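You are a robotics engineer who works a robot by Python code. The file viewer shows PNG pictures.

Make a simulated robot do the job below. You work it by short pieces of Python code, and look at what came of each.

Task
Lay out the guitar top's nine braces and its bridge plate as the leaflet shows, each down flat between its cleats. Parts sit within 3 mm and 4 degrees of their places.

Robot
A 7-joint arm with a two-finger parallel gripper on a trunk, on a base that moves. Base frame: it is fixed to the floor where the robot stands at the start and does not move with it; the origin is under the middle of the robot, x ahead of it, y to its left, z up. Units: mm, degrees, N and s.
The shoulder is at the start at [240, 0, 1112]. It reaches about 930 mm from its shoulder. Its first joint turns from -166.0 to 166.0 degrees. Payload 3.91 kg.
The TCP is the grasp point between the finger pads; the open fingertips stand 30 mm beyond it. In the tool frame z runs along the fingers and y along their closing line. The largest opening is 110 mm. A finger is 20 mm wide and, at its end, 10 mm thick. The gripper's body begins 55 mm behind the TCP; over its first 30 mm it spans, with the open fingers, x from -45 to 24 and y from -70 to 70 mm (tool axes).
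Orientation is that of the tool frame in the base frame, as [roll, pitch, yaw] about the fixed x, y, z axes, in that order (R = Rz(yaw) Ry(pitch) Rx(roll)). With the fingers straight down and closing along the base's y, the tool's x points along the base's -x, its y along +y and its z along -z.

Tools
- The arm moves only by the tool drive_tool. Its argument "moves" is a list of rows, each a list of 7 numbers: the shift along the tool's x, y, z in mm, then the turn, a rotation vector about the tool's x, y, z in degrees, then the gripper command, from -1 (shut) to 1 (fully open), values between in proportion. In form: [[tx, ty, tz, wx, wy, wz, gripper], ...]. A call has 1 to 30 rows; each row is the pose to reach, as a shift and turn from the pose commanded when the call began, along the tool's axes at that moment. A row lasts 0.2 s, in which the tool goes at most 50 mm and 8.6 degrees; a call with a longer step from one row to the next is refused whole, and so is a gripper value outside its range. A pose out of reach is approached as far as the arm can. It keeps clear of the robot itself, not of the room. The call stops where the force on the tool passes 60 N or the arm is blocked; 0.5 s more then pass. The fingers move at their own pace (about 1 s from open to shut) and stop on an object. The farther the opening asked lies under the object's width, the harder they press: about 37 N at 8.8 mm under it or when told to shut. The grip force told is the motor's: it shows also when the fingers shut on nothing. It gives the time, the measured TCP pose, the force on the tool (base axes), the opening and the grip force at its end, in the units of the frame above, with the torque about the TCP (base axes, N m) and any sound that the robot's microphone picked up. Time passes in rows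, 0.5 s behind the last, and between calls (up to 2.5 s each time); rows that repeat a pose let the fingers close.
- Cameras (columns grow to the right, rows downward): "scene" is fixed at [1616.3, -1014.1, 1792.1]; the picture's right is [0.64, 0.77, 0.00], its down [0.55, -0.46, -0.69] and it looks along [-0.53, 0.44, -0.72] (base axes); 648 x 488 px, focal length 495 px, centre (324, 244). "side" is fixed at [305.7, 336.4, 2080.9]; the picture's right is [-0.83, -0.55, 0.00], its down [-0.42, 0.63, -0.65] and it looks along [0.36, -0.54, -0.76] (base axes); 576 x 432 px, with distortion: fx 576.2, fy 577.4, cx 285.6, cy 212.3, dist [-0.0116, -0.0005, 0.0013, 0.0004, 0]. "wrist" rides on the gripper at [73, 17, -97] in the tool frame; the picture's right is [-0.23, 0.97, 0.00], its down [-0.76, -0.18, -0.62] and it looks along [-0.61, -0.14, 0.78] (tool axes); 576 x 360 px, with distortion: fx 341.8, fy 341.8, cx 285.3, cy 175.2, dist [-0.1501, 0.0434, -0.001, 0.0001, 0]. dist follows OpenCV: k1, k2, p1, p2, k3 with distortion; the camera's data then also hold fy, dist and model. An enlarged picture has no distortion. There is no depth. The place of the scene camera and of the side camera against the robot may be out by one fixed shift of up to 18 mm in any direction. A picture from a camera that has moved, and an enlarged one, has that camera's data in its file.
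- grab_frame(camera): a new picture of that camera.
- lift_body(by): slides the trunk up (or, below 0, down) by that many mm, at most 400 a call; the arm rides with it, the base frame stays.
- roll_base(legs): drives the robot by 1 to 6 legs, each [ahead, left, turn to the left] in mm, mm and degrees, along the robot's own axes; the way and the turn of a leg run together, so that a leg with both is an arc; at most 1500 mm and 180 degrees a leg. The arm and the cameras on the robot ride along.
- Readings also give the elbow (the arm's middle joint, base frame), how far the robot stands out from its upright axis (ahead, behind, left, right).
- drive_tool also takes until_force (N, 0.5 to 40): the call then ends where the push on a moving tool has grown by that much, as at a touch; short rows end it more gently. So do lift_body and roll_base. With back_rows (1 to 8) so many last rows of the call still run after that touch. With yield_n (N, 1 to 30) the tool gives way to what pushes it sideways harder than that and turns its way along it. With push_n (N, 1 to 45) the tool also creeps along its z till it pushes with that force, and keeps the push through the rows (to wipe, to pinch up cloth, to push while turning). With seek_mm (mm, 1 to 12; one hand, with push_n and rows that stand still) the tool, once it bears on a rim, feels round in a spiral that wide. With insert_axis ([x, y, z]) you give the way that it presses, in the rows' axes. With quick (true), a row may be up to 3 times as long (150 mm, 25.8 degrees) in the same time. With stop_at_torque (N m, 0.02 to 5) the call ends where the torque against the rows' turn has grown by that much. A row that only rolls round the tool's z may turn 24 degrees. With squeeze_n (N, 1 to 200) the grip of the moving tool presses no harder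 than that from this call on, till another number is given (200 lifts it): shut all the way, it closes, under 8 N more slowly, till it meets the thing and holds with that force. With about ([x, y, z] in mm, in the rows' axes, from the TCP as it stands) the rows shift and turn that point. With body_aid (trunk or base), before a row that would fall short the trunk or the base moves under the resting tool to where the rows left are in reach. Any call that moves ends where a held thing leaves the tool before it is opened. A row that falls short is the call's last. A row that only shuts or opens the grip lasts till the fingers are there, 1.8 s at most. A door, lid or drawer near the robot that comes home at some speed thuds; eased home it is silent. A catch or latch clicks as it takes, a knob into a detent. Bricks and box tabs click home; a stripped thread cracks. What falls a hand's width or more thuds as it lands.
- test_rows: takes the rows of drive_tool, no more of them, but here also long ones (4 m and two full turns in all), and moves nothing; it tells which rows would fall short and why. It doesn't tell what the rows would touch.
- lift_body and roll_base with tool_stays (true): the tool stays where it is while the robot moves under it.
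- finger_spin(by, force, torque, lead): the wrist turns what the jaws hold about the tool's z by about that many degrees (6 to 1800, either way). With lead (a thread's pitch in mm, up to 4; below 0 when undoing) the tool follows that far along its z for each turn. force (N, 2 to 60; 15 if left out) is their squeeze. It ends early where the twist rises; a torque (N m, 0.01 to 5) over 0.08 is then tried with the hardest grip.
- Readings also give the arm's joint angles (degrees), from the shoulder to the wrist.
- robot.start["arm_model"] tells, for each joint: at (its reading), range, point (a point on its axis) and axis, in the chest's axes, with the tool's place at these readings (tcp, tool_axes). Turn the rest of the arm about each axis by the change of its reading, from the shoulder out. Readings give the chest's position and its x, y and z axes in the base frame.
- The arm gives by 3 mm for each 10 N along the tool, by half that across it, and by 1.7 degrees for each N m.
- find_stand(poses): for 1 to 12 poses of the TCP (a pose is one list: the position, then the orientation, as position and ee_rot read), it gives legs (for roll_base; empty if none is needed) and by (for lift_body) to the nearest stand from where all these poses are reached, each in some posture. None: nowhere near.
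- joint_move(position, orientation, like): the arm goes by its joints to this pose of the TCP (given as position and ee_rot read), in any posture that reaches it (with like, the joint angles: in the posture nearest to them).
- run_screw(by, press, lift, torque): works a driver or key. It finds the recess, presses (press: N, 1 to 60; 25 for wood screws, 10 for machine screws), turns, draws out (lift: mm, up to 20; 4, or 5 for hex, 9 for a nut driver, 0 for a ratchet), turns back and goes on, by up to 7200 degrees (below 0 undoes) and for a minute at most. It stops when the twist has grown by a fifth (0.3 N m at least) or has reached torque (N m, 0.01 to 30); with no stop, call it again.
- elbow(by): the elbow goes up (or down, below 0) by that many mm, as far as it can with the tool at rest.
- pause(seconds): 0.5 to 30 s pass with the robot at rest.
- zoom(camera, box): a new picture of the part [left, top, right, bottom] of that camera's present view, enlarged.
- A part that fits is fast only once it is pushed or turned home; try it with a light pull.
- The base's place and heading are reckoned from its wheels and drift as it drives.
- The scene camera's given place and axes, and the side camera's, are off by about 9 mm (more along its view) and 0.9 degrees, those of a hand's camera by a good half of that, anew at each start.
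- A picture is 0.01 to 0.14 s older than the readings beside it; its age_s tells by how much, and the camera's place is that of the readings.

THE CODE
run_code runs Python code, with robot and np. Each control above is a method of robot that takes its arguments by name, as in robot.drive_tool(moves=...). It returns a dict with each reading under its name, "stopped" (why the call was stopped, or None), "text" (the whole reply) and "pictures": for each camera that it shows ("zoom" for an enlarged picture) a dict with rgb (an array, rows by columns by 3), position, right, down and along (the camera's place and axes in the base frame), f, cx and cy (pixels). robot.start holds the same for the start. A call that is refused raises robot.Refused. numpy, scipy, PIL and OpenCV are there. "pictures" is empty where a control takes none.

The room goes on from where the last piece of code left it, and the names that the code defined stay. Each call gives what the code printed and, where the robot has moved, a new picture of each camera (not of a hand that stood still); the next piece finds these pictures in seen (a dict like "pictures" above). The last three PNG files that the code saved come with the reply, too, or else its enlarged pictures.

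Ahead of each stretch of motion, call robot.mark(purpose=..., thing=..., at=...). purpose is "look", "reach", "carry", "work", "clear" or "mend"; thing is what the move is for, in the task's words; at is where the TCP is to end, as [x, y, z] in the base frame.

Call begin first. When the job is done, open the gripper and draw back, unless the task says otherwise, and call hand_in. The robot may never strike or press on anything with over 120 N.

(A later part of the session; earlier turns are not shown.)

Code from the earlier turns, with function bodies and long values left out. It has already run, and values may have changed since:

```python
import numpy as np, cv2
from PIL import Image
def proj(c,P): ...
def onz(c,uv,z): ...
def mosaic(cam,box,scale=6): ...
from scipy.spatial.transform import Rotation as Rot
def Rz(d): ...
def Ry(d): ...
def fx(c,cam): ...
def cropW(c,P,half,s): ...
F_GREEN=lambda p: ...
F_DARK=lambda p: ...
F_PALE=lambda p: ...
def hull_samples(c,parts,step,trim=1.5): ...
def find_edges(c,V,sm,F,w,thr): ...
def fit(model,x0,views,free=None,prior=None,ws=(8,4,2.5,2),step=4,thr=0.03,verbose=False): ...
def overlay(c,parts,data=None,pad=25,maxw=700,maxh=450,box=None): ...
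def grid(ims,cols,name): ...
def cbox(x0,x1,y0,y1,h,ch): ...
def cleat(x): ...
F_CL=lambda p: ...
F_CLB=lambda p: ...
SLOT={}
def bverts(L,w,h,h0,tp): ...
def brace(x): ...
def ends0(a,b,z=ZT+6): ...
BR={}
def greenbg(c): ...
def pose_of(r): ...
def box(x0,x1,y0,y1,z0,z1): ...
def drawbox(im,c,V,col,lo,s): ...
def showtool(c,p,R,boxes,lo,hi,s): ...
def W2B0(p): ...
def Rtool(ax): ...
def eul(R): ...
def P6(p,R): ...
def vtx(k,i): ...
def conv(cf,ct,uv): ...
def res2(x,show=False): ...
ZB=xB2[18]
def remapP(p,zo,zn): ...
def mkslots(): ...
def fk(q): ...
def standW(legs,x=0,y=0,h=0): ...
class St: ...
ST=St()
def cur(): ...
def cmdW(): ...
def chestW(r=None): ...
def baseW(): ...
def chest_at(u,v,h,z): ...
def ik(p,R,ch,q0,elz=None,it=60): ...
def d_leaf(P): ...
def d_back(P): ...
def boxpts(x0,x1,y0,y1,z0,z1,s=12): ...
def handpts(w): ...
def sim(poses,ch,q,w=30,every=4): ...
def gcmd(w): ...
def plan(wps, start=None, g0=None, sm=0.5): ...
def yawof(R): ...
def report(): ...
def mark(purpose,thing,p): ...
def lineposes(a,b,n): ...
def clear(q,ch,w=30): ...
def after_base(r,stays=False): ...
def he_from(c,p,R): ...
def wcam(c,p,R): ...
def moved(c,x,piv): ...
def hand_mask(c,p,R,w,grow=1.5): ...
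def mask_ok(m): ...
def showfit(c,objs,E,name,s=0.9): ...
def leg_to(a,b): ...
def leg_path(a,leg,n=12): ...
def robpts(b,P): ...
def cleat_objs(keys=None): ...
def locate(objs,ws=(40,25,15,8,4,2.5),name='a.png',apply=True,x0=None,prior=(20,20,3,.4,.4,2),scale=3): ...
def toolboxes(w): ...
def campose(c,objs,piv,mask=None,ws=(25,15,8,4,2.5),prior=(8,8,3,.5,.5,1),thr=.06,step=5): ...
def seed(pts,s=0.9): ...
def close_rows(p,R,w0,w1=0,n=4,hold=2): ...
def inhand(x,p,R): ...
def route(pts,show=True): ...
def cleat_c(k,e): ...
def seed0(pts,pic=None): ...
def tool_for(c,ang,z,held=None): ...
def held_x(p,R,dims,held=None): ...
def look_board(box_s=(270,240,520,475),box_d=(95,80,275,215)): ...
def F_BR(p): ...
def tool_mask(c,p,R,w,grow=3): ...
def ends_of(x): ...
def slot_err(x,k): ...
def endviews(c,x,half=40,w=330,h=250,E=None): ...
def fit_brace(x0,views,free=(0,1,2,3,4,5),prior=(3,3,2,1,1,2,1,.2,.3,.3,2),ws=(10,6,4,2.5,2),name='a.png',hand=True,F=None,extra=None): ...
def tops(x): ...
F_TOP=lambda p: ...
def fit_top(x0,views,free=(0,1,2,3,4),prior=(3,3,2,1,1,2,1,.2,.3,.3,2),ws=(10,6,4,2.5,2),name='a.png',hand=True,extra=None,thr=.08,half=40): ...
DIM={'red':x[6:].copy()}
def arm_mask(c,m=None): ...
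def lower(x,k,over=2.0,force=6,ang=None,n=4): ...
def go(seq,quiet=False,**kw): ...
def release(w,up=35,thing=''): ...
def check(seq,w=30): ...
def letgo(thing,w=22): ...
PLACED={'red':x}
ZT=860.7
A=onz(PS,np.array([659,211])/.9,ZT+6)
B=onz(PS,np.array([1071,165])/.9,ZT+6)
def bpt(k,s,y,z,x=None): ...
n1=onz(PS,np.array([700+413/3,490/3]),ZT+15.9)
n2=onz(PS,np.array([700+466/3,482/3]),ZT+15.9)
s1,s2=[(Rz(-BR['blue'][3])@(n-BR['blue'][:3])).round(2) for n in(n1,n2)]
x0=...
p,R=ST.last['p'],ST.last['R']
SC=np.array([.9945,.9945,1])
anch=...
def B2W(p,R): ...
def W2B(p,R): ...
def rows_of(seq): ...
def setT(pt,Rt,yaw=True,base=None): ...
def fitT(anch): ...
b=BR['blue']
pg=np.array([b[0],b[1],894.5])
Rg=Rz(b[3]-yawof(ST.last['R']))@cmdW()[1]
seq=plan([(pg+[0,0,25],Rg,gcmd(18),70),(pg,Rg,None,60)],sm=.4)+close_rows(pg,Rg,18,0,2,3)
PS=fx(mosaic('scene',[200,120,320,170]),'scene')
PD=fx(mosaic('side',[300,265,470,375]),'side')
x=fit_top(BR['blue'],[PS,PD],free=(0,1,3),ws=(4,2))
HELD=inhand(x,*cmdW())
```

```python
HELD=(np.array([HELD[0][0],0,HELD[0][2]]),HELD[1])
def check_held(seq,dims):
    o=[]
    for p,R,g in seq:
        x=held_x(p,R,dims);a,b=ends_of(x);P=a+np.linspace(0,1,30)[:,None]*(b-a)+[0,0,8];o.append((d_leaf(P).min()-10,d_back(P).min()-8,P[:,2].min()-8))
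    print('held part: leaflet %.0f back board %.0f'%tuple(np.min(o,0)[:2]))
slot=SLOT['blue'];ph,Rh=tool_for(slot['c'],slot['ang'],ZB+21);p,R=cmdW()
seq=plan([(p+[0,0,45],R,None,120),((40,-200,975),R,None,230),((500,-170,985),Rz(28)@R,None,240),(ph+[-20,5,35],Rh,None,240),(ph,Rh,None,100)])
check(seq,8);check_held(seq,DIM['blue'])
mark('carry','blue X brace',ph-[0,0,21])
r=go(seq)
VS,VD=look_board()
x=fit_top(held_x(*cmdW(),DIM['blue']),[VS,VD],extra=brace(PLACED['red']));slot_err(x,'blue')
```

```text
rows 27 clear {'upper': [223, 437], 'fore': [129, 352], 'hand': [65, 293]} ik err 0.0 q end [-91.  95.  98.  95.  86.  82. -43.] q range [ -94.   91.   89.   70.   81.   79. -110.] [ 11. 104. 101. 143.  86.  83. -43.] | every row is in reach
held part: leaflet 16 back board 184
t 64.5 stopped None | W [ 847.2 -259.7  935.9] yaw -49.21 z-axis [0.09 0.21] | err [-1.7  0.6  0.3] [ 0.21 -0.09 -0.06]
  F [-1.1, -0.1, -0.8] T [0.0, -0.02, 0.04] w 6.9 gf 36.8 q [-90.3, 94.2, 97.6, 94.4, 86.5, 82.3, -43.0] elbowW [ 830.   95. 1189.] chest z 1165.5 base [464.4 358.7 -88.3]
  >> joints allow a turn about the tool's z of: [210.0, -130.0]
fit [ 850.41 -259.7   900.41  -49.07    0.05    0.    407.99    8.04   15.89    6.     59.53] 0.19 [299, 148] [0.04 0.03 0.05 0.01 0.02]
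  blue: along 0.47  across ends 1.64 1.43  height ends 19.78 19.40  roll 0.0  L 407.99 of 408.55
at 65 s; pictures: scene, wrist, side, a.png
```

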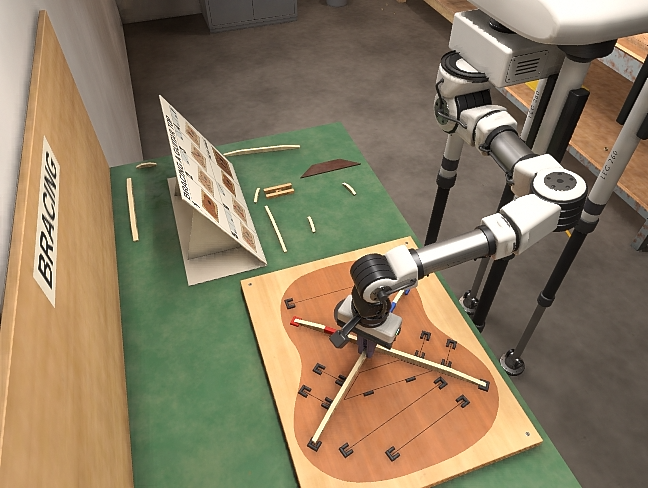

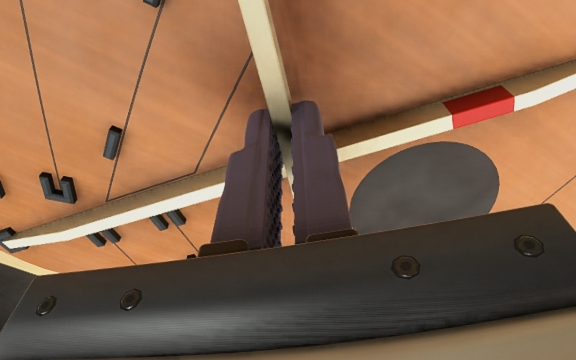

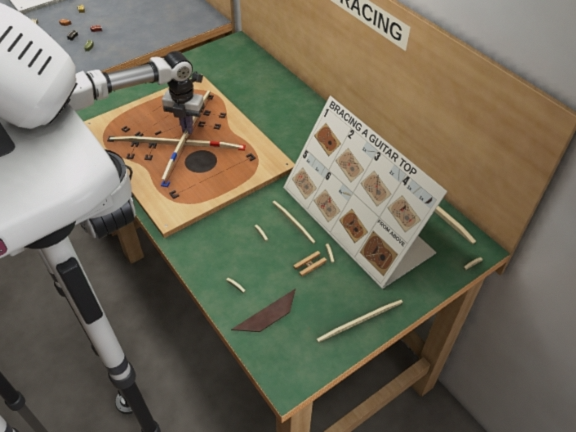

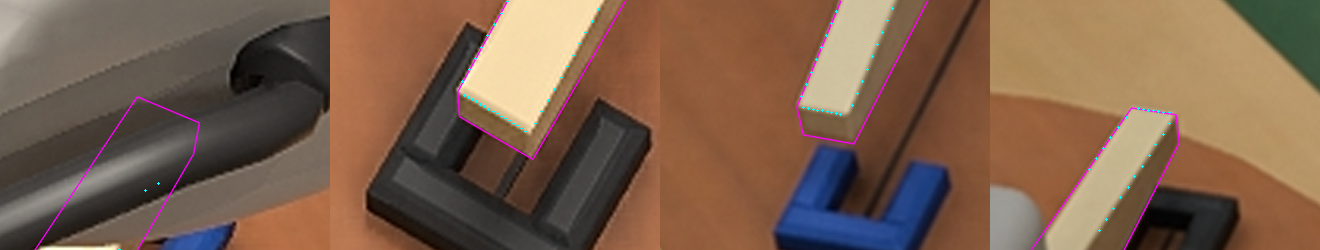

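```python
HELD=inhand(x,*cmdW())
p1,R1=tool_for(slot['c'],slot['ang'],ZB+18);p2,_=tool_for(slot['c'],slot['ang'],ZB+9.5)
r=go([(p1,R1,-1),((p1+p2)/2,R1,-1),(p2,R1,-1)],until_force=5)
VS,VD=look_board()
x=fit_top(held_x(*cmdW(),DIM['blue']),[VS,VD],extra=brace(PLACED['red']),ws=(6,4,2.5,2));slot_err(x,'blue')
```

```text
t 65.6 stopped None | W [ 844.9 -261.2  925.4] yaw -49.21 z-axis [0.16 0.27] | err [-2.5 -0.3 -0.1] [ 0.31 -0.13 -0.09]
  F [0.1, 0.0, 0.0] T [-0.04, 0.0, -0.02] w 6.9 gf 37.0 q [-90.0, 93.5, 98.5, 94.4, 87.3, 81.5, -43.3] elbowW [ 830.   97. 1184.] chest z 1165.5 base [464.4 358.7 -88.3]
  >> joints allow a turn about the tool's z of: [210.0, -130.0]
fit [ 848.65 -260.78  889.88  -49.05    0.06    0.    407.99    8.04   15.89    6.     59.53] 0.16 [300, 150] [0.05 0.04 0.07 0.01 0.03]
  blue: along 0.14  across ends -0.46 -0.55  height ends 9.28 8.85  roll 0.0  L 407.99 of 408.55
at 66 s; pictures: scene, wrist, side, a.png
```

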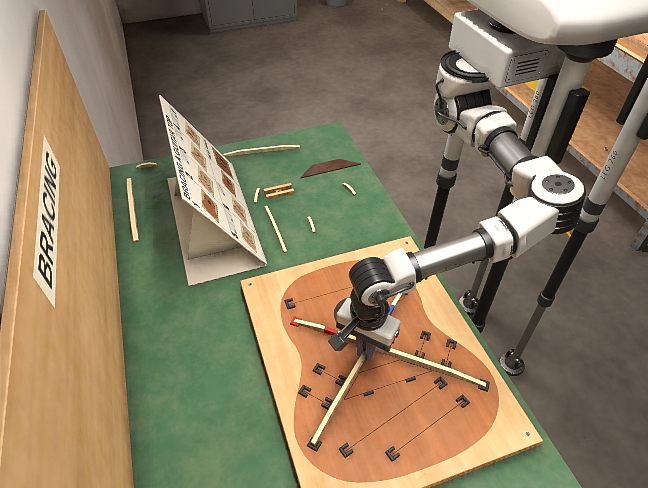

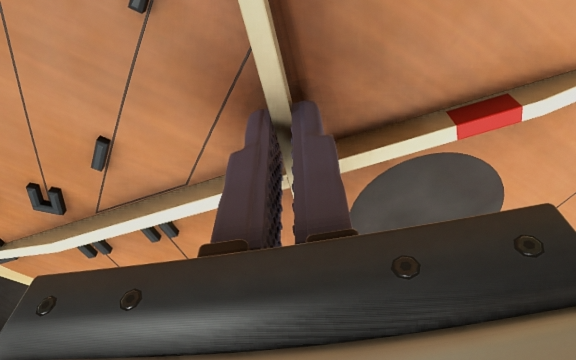

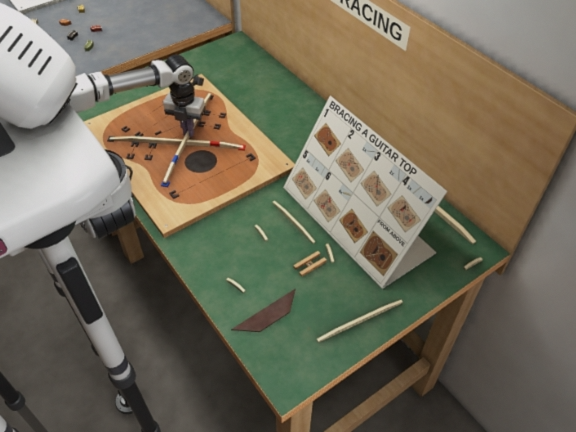

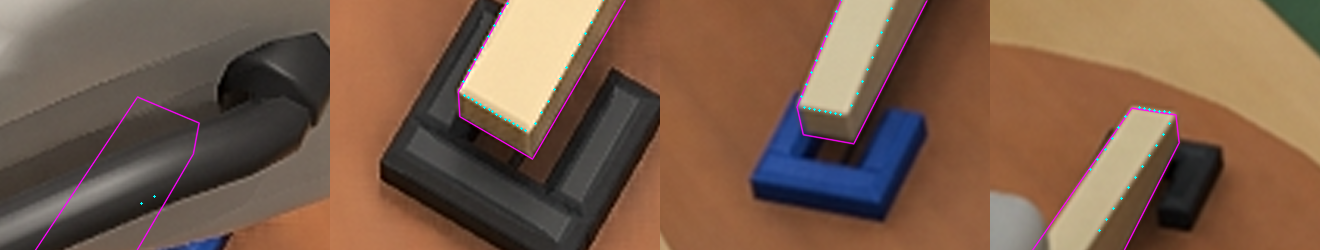

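```python
r=lower(x,'blue',over=2.5,force=7)
VS,VD=look_board()
x1=x.copy();x1[2]=ZB;x1[4]=0;x1[:2]=slot['c']
x=fit_top(x1,[VS,VD],extra=brace(PLACED['red']),ws=(10,6,4,2.5,2));slot_err(x,'blue')
P=np.array([829.4,-237.8,ZB+10]);grid([cropW(VS,P,(100,80),3),cropW(VD,P,(75,60),4)],2,'b.png')
```

```text
t 66.7 stopped None | W [ 846.5 -260.7  916.1] yaw -49.21 z-axis [0.09 0.21] | err [-1.2 -0.2  2.1] [ 0.25 -0.05 -0.1 ]
  F [0.3, -0.3, 5.5] T [0.24, 0.09, -0.03] w 6.9 gf 37.1 q [-90.0, 92.8, 99.2, 94.3, 88.0, 80.7, -43.3] elbowW [ 833.   93. 1177.] chest z 1165.6 base [464.4 358.7 -88.3]
  >> joints allow a turn about the tool's z of: [210.0, -130.0]
fit [ 848.92 -260.42  880.52  -49.03    0.01    0.    407.99    8.04   15.89    6.     59.53] 0.16 [294, 152] [0.05 0.04 0.06 0.01 0.03]
  blue: along 0.05  across ends -0.10 -0.03  height ends -0.27 -0.33  roll 0.0  L 407.99 of 408.55
at 67 s; pictures: scene, wrist, side, a.png, b.png
```

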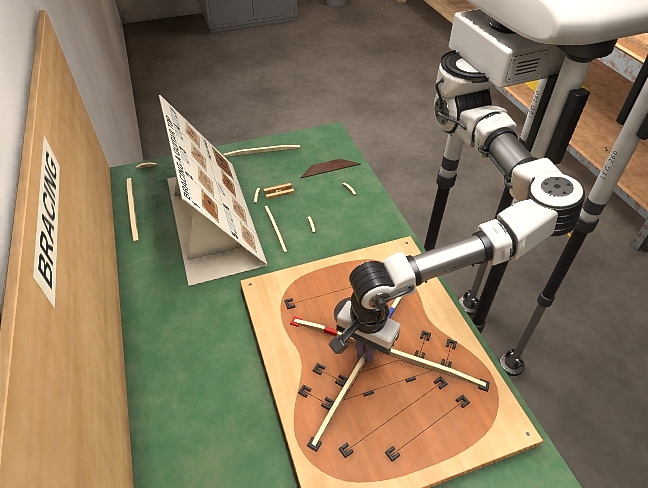

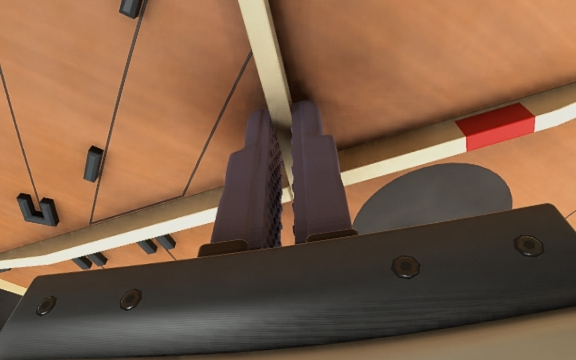

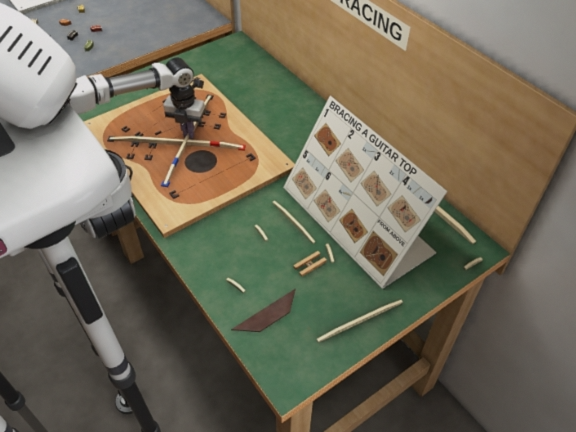

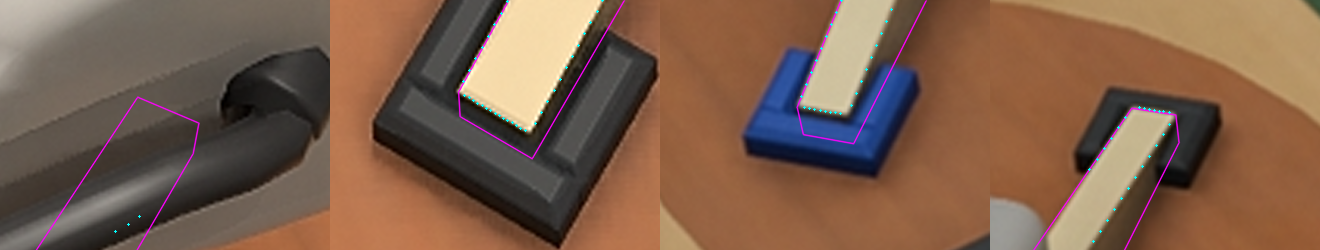

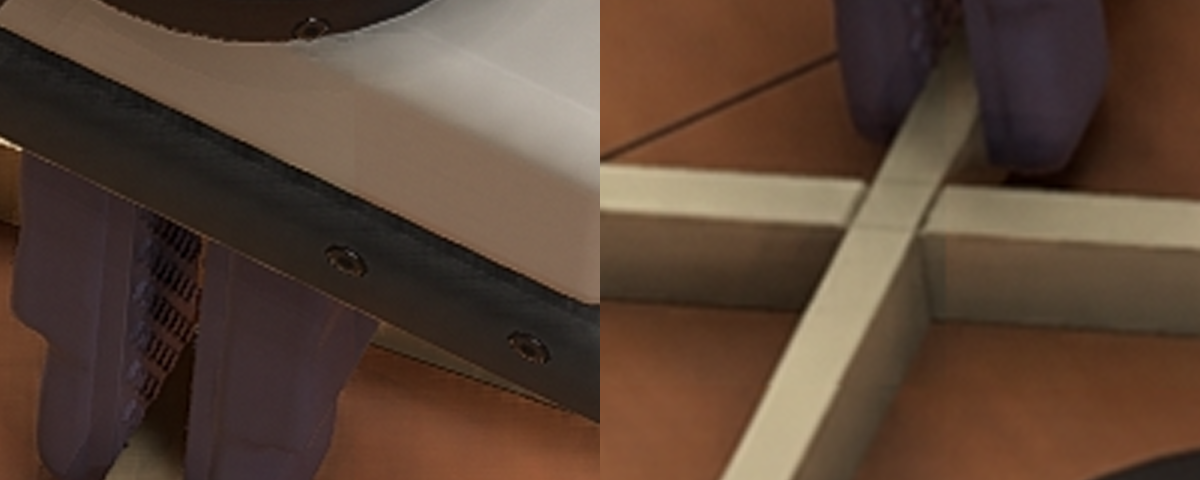

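```python
PLACED['blue']=x
Q=fx(mosaic('scene',[405,150,620,400],scale=4),'scene');b=baseW();im=Q['rgb'].copy()
a=np.radians(np.arange(0,361,4))
cv2.polylines(im,[proj(Q,robpts(b,np.c_[340*np.cos(a),340*np.sin(a),0*a])).astype(np.int32)],False,(0,255,0),1)
cv2.polylines(im,[proj(Q,robpts(b,[[340,340,0],[340,-340,0],[-340,-340,0],[-340,340,0]])).astype(np.int32)],True,(255,255,0),1)
cv2.polylines(im,[proj(Q,robpts(b,[[0,340,0],[0,0,0],[340,0,0]])).astype(np.int32)],False,(255,0,0),1)
Image.fromarray(im).save('a.png')
Q2=fx(mosaic('side',[0,200,230,432],scale=4),'side');im=Q2['rgb'].copy()
cv2.polylines(im,[proj(Q2,robpts(b,np.c_[340*np.cos(a),340*np.sin(a),0*a])).astype(np.int32)],False,(0,255,0),1)
Image.fromarray(im).save('b.png')
```

```text
at 67 s; pictures: a.png, b.png
```

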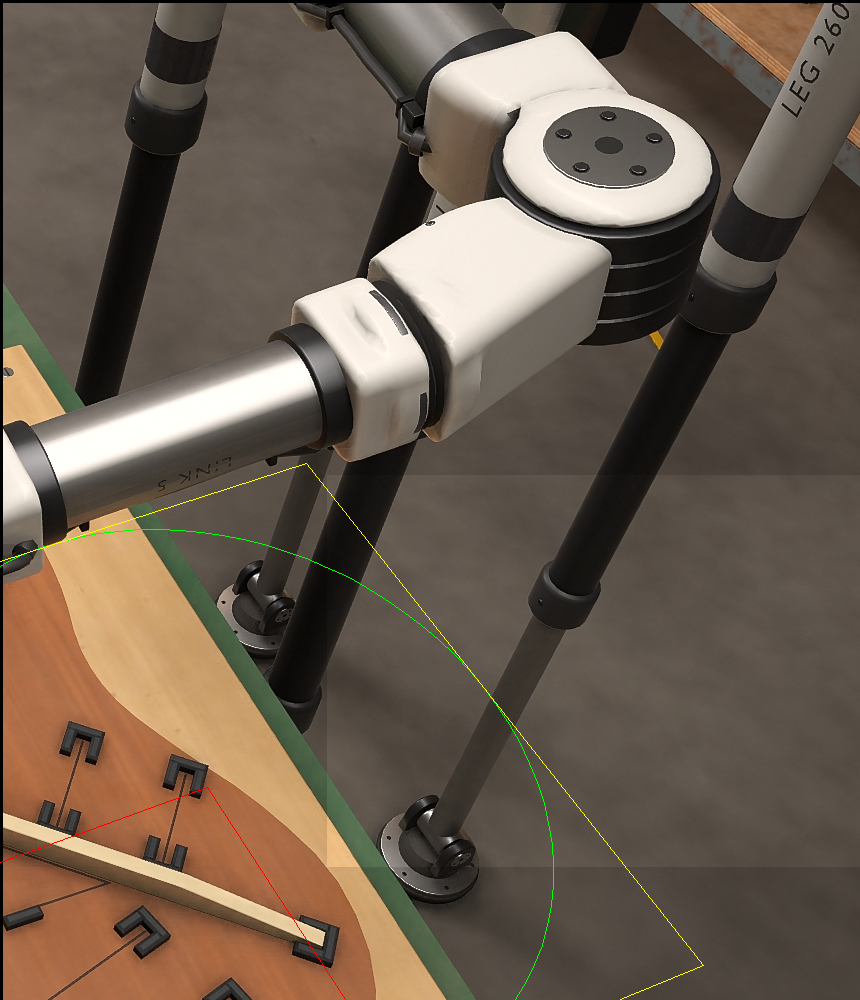

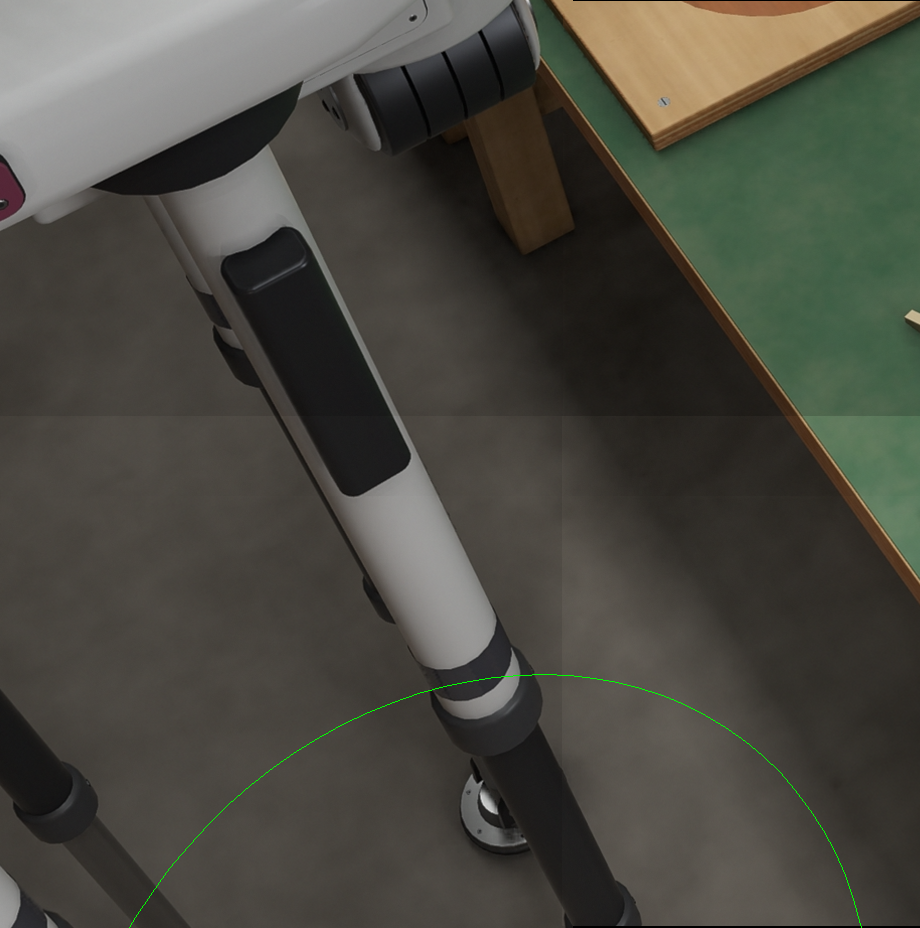

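```python
b=baseW();qn=np.array(ST.r['joint angles'])
for E2 in(np.array([-550,-335,-70.]),np.array([-520,-335,-70.]),np.array([-570,-345,-70.])):
    topE=np.array([120,-570,1200.]);rel=Rz(-E2[2])@(topE-[E2[0],E2[1],0]);pF=Rz(b[2])@rel+[b[0],b[1],0];RF=Rtool(0+b[2]-E2[2])
    q1=qn.copy()
    for p,R in lineposes(cmdW(),(pF,RF),10): q1,e=ik(p,R,chestW(),q1)
    print(E2,pF.round(0),q1.round(0),round(e,1));ch=chest_at(*E2,1165)
    for gu in(202,185):
        q2=q1.copy();m=(np.array([gu,-650,1080.]),Rtool(0));d=(np.array([gu,-662,894.]),Rtool(0));mn=999
        for p,R in lineposes((topE,Rtool(0)),m,5)+lineposes(m,d,8): q2,e=ik(p,R,ch,q2);c=clear(q2,ch,50);mn=min(mn,c['fore'][0])
        print('   ',gu,q2.round(0),round(e,1),c,mn)
```

```text
[-550. -335.  -70.] [1027.  -75. 1200.] [-106.  113.   84.   67.   71.  104.  -35.] 0.0
    202 [-87.  88. 100.  51.  85.  82. -34.] 0.0 {'upper': (167, 114), 'fore': (21, 24), 'hand': (110, 13), 'elbow': array([-113., -492., 1149.])} 21
    185 [-90.  89. 100.  58.  86.  81. -38.] 0.0 {'upper': (176, 114), 'fore': (21, 24), 'hand': (110, 13), 'elbow': array([-118., -471., 1153.])} 21
[-520. -335.  -70.] [ 998.  -66. 1200.] [-111.  113.   82.   76.   69.  103.  -39.] 0.0
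    202 [-92.  89. 100.  63.  86.  81. -41.] 0.0 {'upper': (156, 114), 'fore': (4, 24), 'hand': (110, 13), 'elbow': array([ -91., -458., 1155.])} 4
    185 [-95.  90. 101.  69.  86.  80. -44.] 0.0 {'upper': (166, 114), 'fore': (7, 24), 'hand': (110, 13), 'elbow': array([ -96., -442., 1158.])} 7
[-570. -345.  -70.] [1049.  -72. 1200.] [-103.  112.   86.   60.   72.  104.  -31.] 0.0
    202 [-83.  88.  99.  41.  85.  82. -28.] 0.0 {'upper': (180, 104), 'fore': (37, 24), 'hand': (110, 13), 'elbow': array([-130., -525., 1144.])} 36
    185 [-87.  88.  99.  50.  85.  82. -33.] 0.0 {'upper': (186, 104), 'fore': (34, 24), 'hand': (110, 13), 'elbow': array([-134., -498., 1148.])} 33
at 67 s; pictures: none, as the robot has not moved
```

```python
r=letgo('blue X brace');print(r['width'],r['stopped'])
E2=np.array([-545,-335,-70.]);b=baseW();topE=np.array([110,-565,1200.]);rel=Rz(-E2[2])@(topE-[E2[0],E2[1],0]);pF=Rz(b[2])@rel+[b[0],b[1],0];RF=Rtool(0+b[2]-E2[2])
p,R=cmdW();seq=plan([(p+[0,0,45],R,None,130),(pF,RF,gcmd(52),230)]);check(seq)
mark('reach','cross brace',[200,-662,894])
r=go(seq)
legs=route([(-150,390,-81),(-400,100,-75),tuple(E2)])
VS,VD=look_board()
for k in PLACED:
    x=fit_top(PLACED[k],[VS,VD],ws=(4,2.5,2),name=None);slot_err(x,k);PLACED[k]=x
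```

```text
22.0 None
rows 12 clear {'upper': [523, 771], 'fore': [353, 425], 'hand': [300, 366]} ik err 0.0 q end [-109.  113.   83.   72.   70.  104.  -37.] q range [-109.   93.   83.   72.   70.   81.  -43.] [-91. 113.  99.  96.  88. 104. -37.] | every row is in reach
t 70.6 stopped None | W [1012.3  -65.4 1199.8] yaw -18.21 z-axis [-0.19 -0.25] | err [-1.7  0.1 -0.2] [-0.25  0.19  0.1 ]
  F [-0.8, 0.4, 0.7] T [0.0, -0.03, -0.03] w 51.8 gf 0.0 q [-108.4, 111.6, 81.3, 71.3, 71.5, 104.4, -37.2] elbowW [ 800.  200. 1304.] chest z 1166.0 base [464.4 358.7 -88.3]
  >> joints allow a turn about the tool's z of: [210.0, -10.0]
[ -88.5 -609.2    7.3] leg clearance 85 min v 362.0 hand [ 732.   -4. 1200.] [ 447.   39. 1200.] hand min v -58.0
[ 231.8 -305.     6. ] leg clearance 73 min v 100.0 hand [ 336.  -71. 1200.] [ 231. -187. 1200.] hand min v -187.0
[ 371.4 -269.2    5. ] leg clearance 104 min v -335.0 hand [ 165. -375. 1200.] [ 108. -565. 1200.] hand min v -565.0
fit [ 849.18 -215.2   880.66   49.03    0.09    0.    407.51    8.09   15.96    6.     65.5 ] 0.17 [620, 382] [0.03 0.03 0.02 0.01 0.01]
  red: along 0.22  across ends -0.32 0.20  height ends 0.14 -0.47  roll 0.0  L 407.51 of 408.41
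fit [ 848.99 -260.39  880.55  -49.04   -0.03    0.    407.99    8.04   15.89    6.     59.53] 0.14 [564, 305] [0.03 0.03 0.03 0.   0.01]
  blue: along 0.06  across ends 0.02 0.01  height ends -0.39 -0.16  roll 0.0  L 407.99 of 408.55
at 71 s; pictures: scene, wrist, side, 544_zoom.png, 545_zoom.png, 546_zoom.png
```

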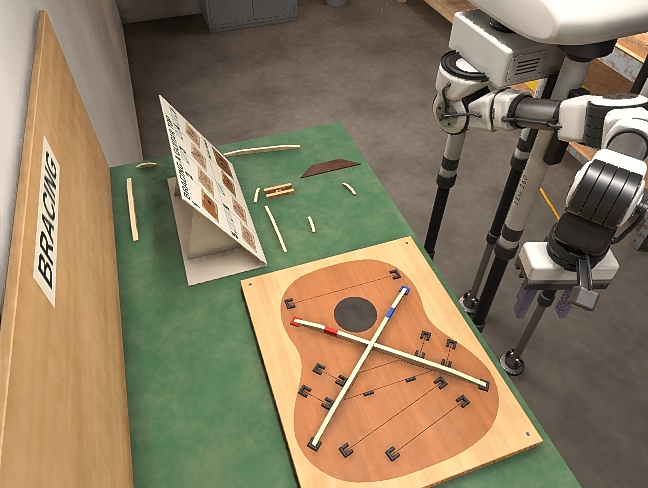

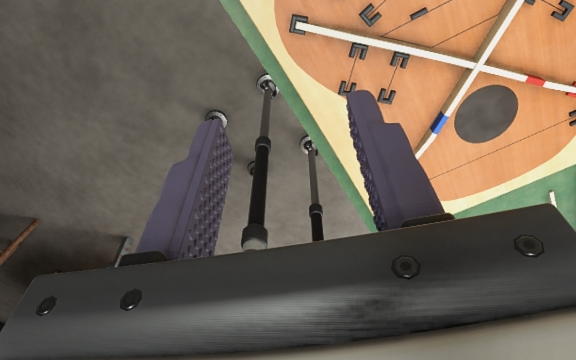

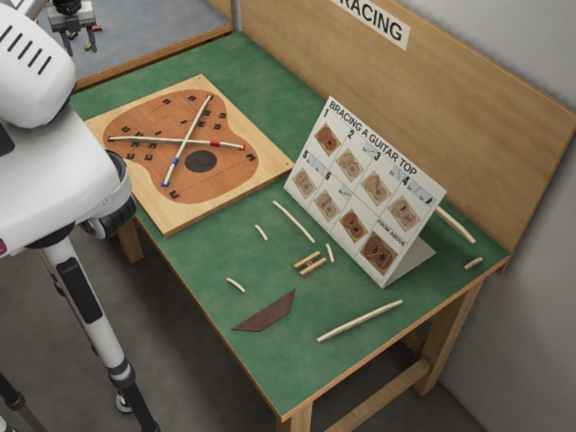

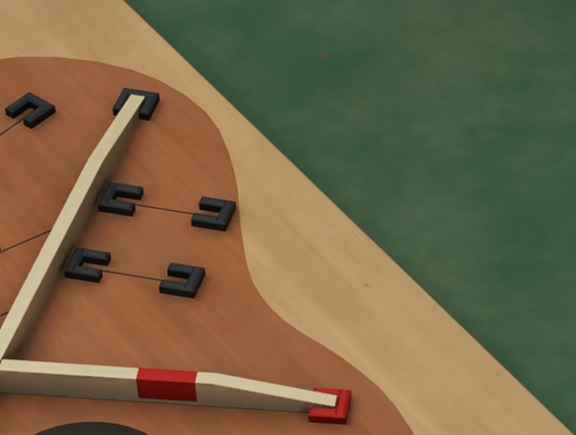

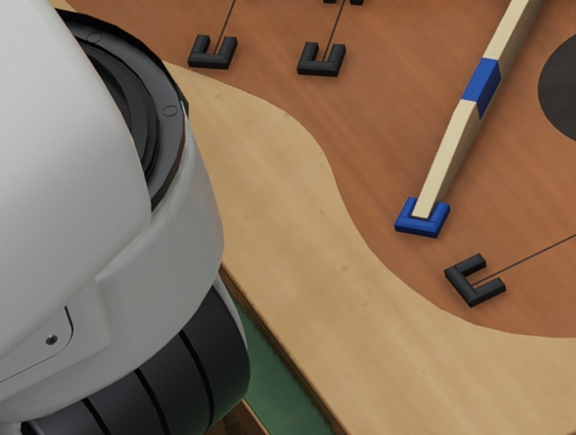

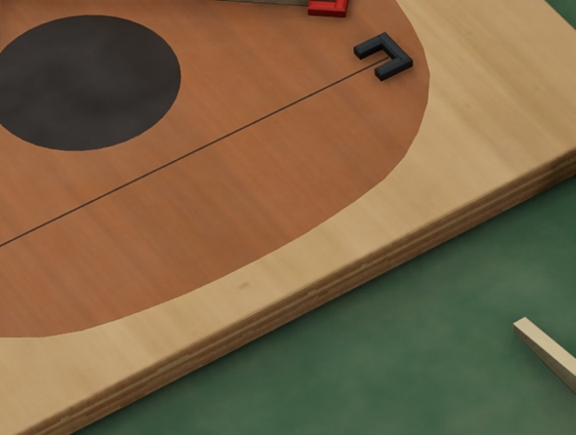

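```python
after_base(robot.roll_base(legs=legs[:2]))
if not ST.r['stopped']:
    after_base(robot.roll_base(legs=route([tuple(E2)])))
ST.last=dict(M=mosaic('wrist',[0,0,576,270],scale=3));p,R=cur()
showfit(wcam(ST.last['M'],p,R),[(brace(BR[k]),None) for k in('cross','f4','tone1')],None,'a.png')
```

```text
t 79.3 stopped None | W [ 216.3 -195.8 1200.1] yaw -5.31 z-axis [-0.12 -0.19] | err [0. 0. 0.] [0. 0. 0.]
  F [-0.4, 0.5, -0.2] T [0.01, 0.02, 0.0] w 51.8 gf 0.0 q [-107.4, 107.4, 75.5, 71.2, 77.2, 108.7, -38.4] elbowW [ -50.   13. 1282.] chest z 1164.2 base [-415.6   96.1  -75.2]
[ 372.8 -252.5    5.2] leg clearance 117 min v -335.0 hand [ 159. -381. 1200.] [ 111. -568. 1200.] hand min v -568.0
t 82.3 stopped None | W [ 105.1 -562.9 1200.1] yaw -0.11 z-axis [-0.1 -0.2] | err [0. 0. 0.] [0. 0. 0.]
  F [0.0, -0.1, 0.5] T [-0.01, 0.01, -0.02] w 51.8 gf 0.0 q [-107.4, 107.4, 75.5, 71.2, 77.2, 108.7, -38.4] elbowW [-175. -383. 1282.] chest z 1166.0 base [-553.7 -328.3  -70.4]
at 82 s; pictures: scene, wrist, side, a.png
```

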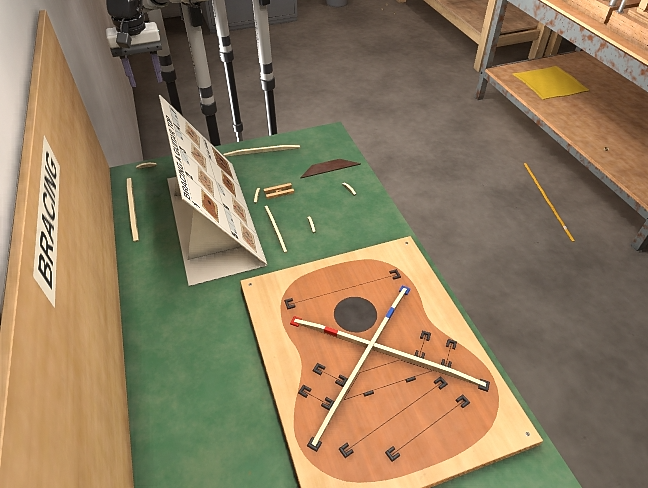

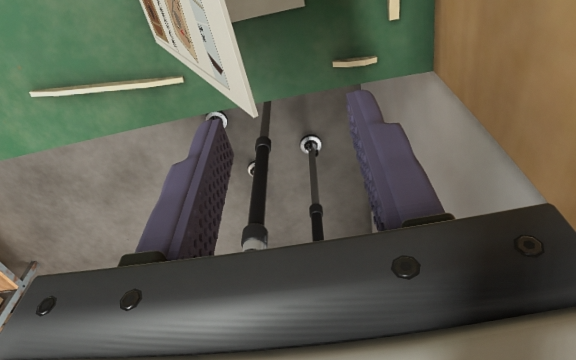

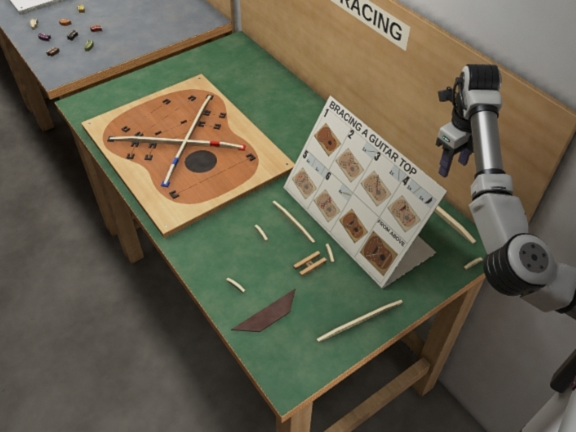

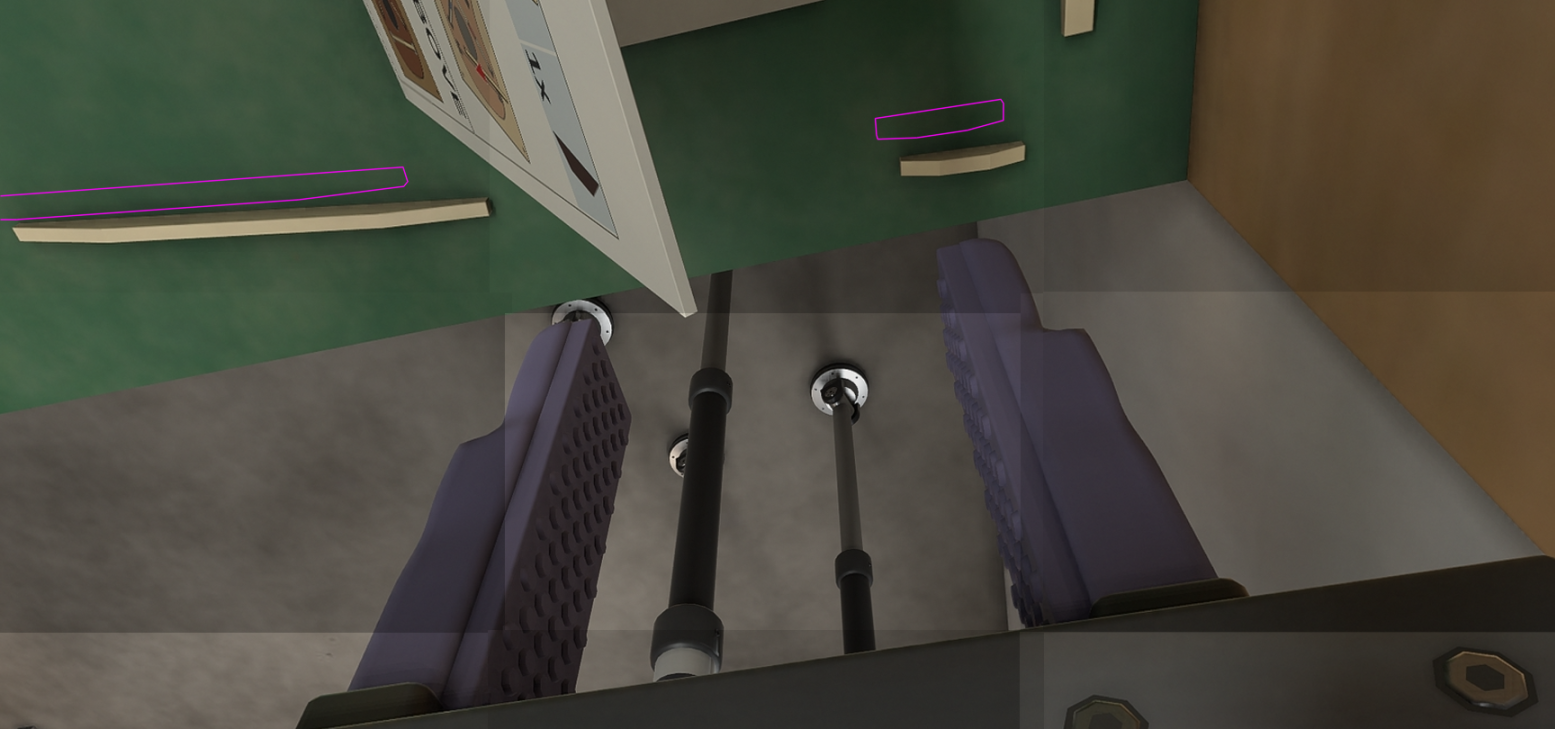

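```python
x0=seed([(np.array([106.1,-530.3,1123.8]),(688,317)),(np.array([-8.5,-728.7,860.5]),(1188,180)),(vtx('f4',8),(901,176)),(vtx('f4',11),(1025,160)),(vtx('cross',11),(1064,36)),(vtx('cross',5),(1093,31))])
PS=fx(mosaic('scene',[110,115,380,300]),'scene');PD=fx(mosaic('side',[210,190,500,380]),'side')
x=BR['tone1'].copy();x[:2]-=22*np.array([.154,.988])
BR['tone1']=fit_top(x,[PS,PD],free=(0,1,3),name='b.png',ws=(25,15,8,4,2),prior=(15,15,2,2,1,2,1,.2,.3,.3,2))
cc=locate([(brace(BR[k]),F_GREEN) for k in('cross','f4','tone1')],ws=(8,4,2.5),apply=False,x0=x0,prior=(2,2,1,.2,.2,.5))
grid([showfit(PS,[(brace(BR[k]),None) for k in BR if k not in PLACED],None,None,.7)],1,'c.png')
```

```text
seed [18.19 10.35  0.   -0.03 -0.19  0.84] 1.0
fit [  69.16 -280.03  860.7    81.13    0.      0.    235.04    7.08   13.91    6.     48.12] 0.14 [230, 291] [0.02 0.06 0.01]
seen-read: dp [14.67 11.13  0.99] dr [-0.2  -0.81  0.85] n 335 med 0.3
at 82 s; pictures: b.png, a.png, c.png
```

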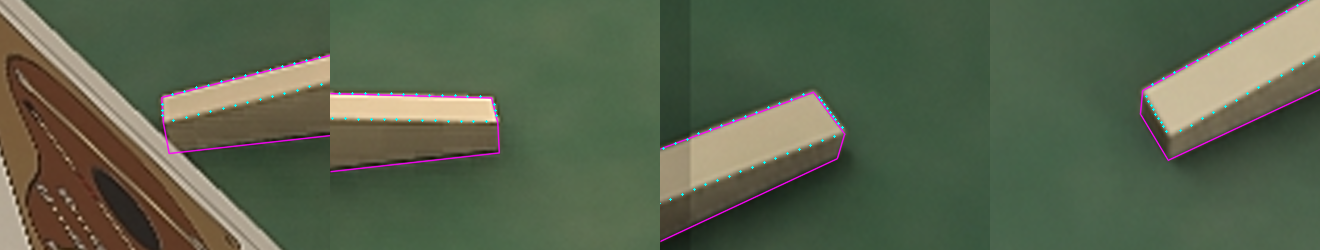

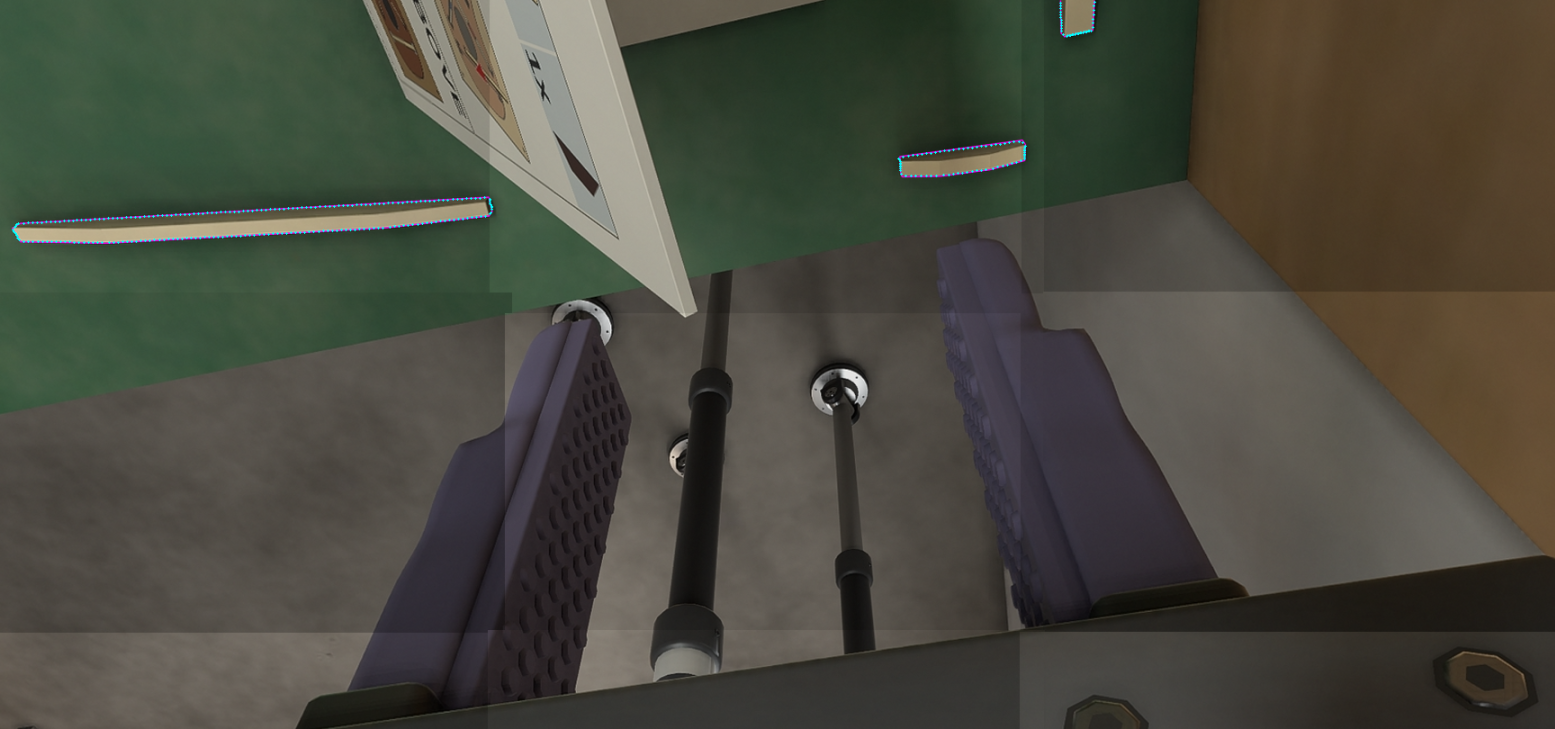

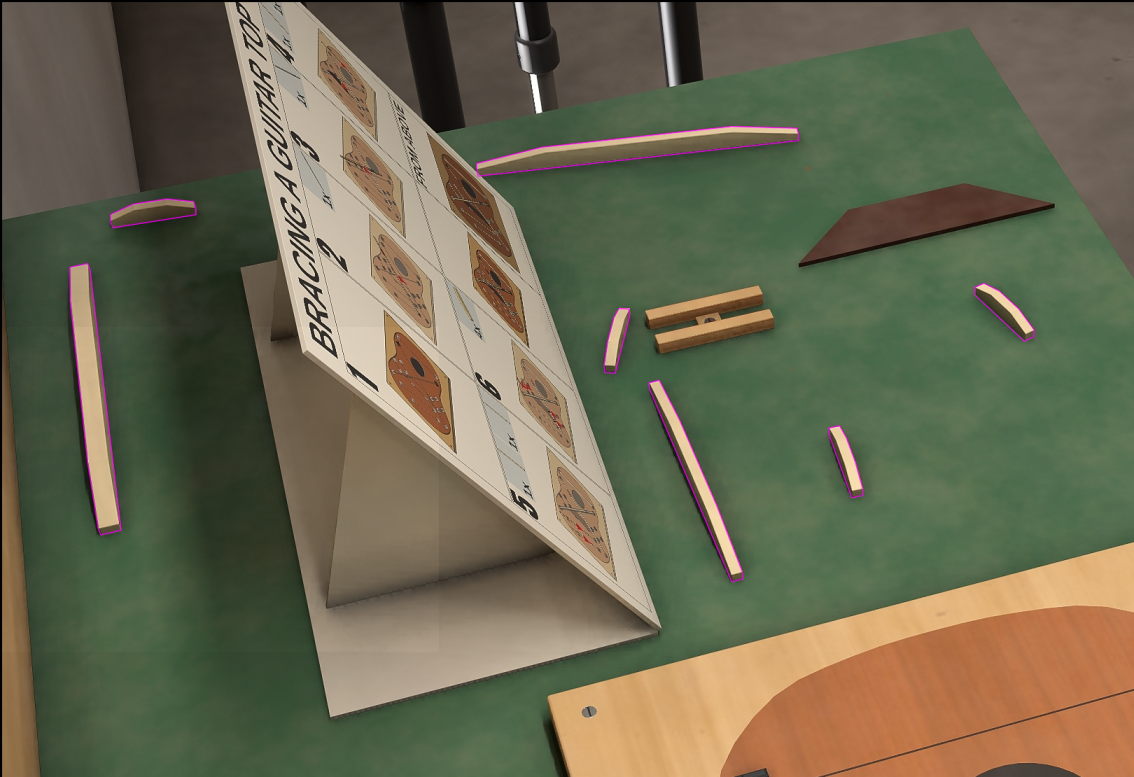

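```python
p,R=cur();setT(p+[17.8,10.5,0],Rz(.84)@R);print(baseW().round(1),cur()[0].round(1),(chestW()[0]+chestW()[1]@[100,0,0]).round(0))
Rg=Rtool(-0.15)
seq=plan([((180,-640,1180),Rg,None,170),((198,-655,1080),Rg,None,150),((200,-659,955),Rg,None,130)])
q2=sim([s[:2] for s in seq]+lineposes(seq[-1][:2],(np.array([201,-662,894.]),Rg),2),chestW(),ST.r['joint angles'],52,every=1)
print(robot.test_rows(moves=rows_of(seq))['text'])
```

```text
[-539.3 -327.5  -69.6] [ 122.9 -552.4 1200.1] [-453. -555. 1166.]
[ 127. -558. 1199.] [-107.  107.   76.   71.   77.  109.  -39.] 0.0 {'upper': (290, 119), 'fore': (215, 148), 'hand': (43, 116), 'elbow': array([-161., -376., 1282.])}
[ 138. -575. 1195.] [-104.  107.   77.   68.   78.  108.  -39.] 0.0 {'upper': (275, 119), 'fore': (210, 132), 'hand': (39, 100), 'elbow': array([-151., -392., 1281.])}
[ 154. -601. 1189.] [-98. 107.  78.  63.  79. 108. -38.] 0.0 {'upper': (252, 119), 'fore': (193, 106), 'hand': (46, 74), 'elbow': array([-137., -420., 1279.])}
[ 171. -625. 1179.] [-93. 107.  80.  58.  81. 107. -37.] 0.0 {'upper': (231, 119), 'fore': (178, 80), 'hand': (60, 50), 'elbow': array([-125., -447., 1275.])}
[ 182. -640. 1161.] [-91. 105.  82.  55.  82. 105. -36.] 0.0 {'upper': (216, 119), 'fore': (161, 57), 'hand': (70, 34), 'elbow': array([-117., -463., 1266.])}
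[ 188. -647. 1134.] [-90. 103.  83.  55.  83. 103. -37.] 0.0 {'upper': (205, 119), 'fore': (141, 41), 'hand': (71, 28), 'elbow': array([-113., -466., 1253.])}
[ 193. -651. 1106.] [-90. 101.  84.  56.  84. 101. -37.] 0.0 {'upper': (195, 119), 'fore': (119, 35), 'hand': (72, 23), 'elbow': array([-110., -467., 1238.])}
[ 197. -654. 1078.] [-90.  99.  85.  57.  85.  99. -37.] 0.0 {'upper': (187, 119), 'fore': (99, 31), 'hand': (66, 20), 'elbow': array([-107., -467., 1224.])}
[ 198. -656. 1051.] [-90.  97.  86.  58.  86.  97. -38.] 0.0 {'upper': (181, 119), 'fore': (81, 30), 'hand': (67, 19), 'elbow': array([-105., -465., 1211.])}
[ 199. -657. 1026.] [-90.  95.  87.  58.  87.  95. -38.] 0.0 {'upper': (177, 119), 'fore': (64, 29), 'hand': (68, 18), 'elbow': array([-105., -463., 1198.])}
[ 199. -658. 1000.] [-90.  93.  88.  59.  88.  93. -38.] 0.0 {'upper': (173, 119), 'fore': (49, 28), 'hand': (72, 17), 'elbow': array([-104., -461., 1185.])}
[ 200. -658.  976.] [-90.  91.  89.  59.  89.  91. -38.] 0.0 {'upper': (170, 119), 'fore': (34, 27), 'hand': (84, 16), 'elbow': array([-104., -461., 1173.])}
[ 200. -659.  961.] [-90.  90.  90.  59.  90.  90. -38.] 0.0 {'upper': (168, 119), 'fore': (25, 27), 'hand': (90, 16), 'elbow': array([-103., -462., 1166.])}
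[ 200. -659.  955.] [-90.  90.  90.  59.  90.  90. -38.] 0.0 {'upper': (167, 119), 'fore': (22, 27), 'hand': (90, 15), 'elbow': array([-103., -462., 1163.])}
[ 200. -660.  924.] [-90.  87.  92.  58.  92.  87. -38.] 0.0 {'upper': (163, 119), 'fore': (11, 25), 'hand': (96, 14), 'elbow': array([-103., -465., 1148.])}
[ 201. -662.  894.] [-89.  85.  93.  57.  93.  85. -38.] 0.0 {'upper': (160, 119), 'fore': (12, 24), 'hand': (110, 12), 'elbow': array([-103., -469., 1132.])}
every row is in reach
at 82 s; pictures: scene, wrist, side
```

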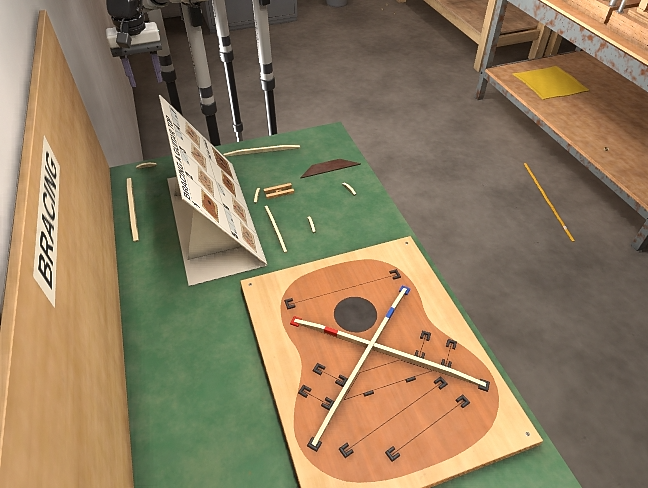

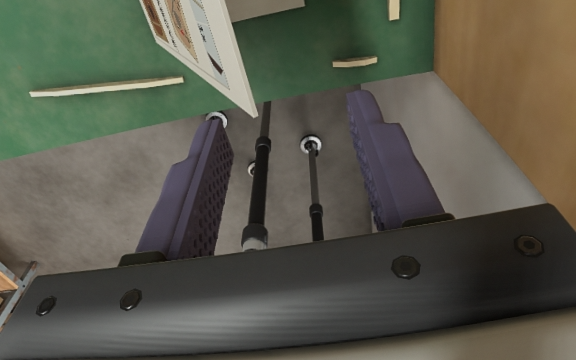

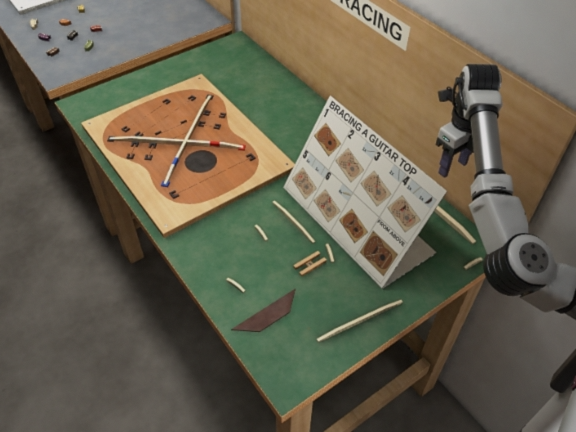

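```python
ch=chestW()
for gu in(202,175,160,145):
    d=(np.array([gu,-662,894.]),Rg);o=[]
    for ez in(1130,1160,1200,1230):
        qq,e=ik(*d,ch,q2,ez,it=200);c=clear(qq,ch,52);o.append((ez,c['fore'],int(qq[2])))
    print(gu,o)
```

```text
202 [(1130, (13, 24), 91), (1160, (12, 24), 102), (1200, (23, 24), 118), (1230, (40, 24), 132)]
175 [(1130, (17, 24), 92), (1160, (15, 24), 101), (1200, (22, 24), 113), (1230, (33, 24), 123)]
160 [(1130, (21, 24), 92), (1160, (19, 24), 100), (1200, (24, 24), 111), (1230, (33, 24), 120)]
145 [(1130, (26, 24), 93), (1160, (24, 24), 100), (1200, (28, 24), 110), (1230, (35, 24), 118)]
at 82 s; pictures: none, as the robot has not moved
```

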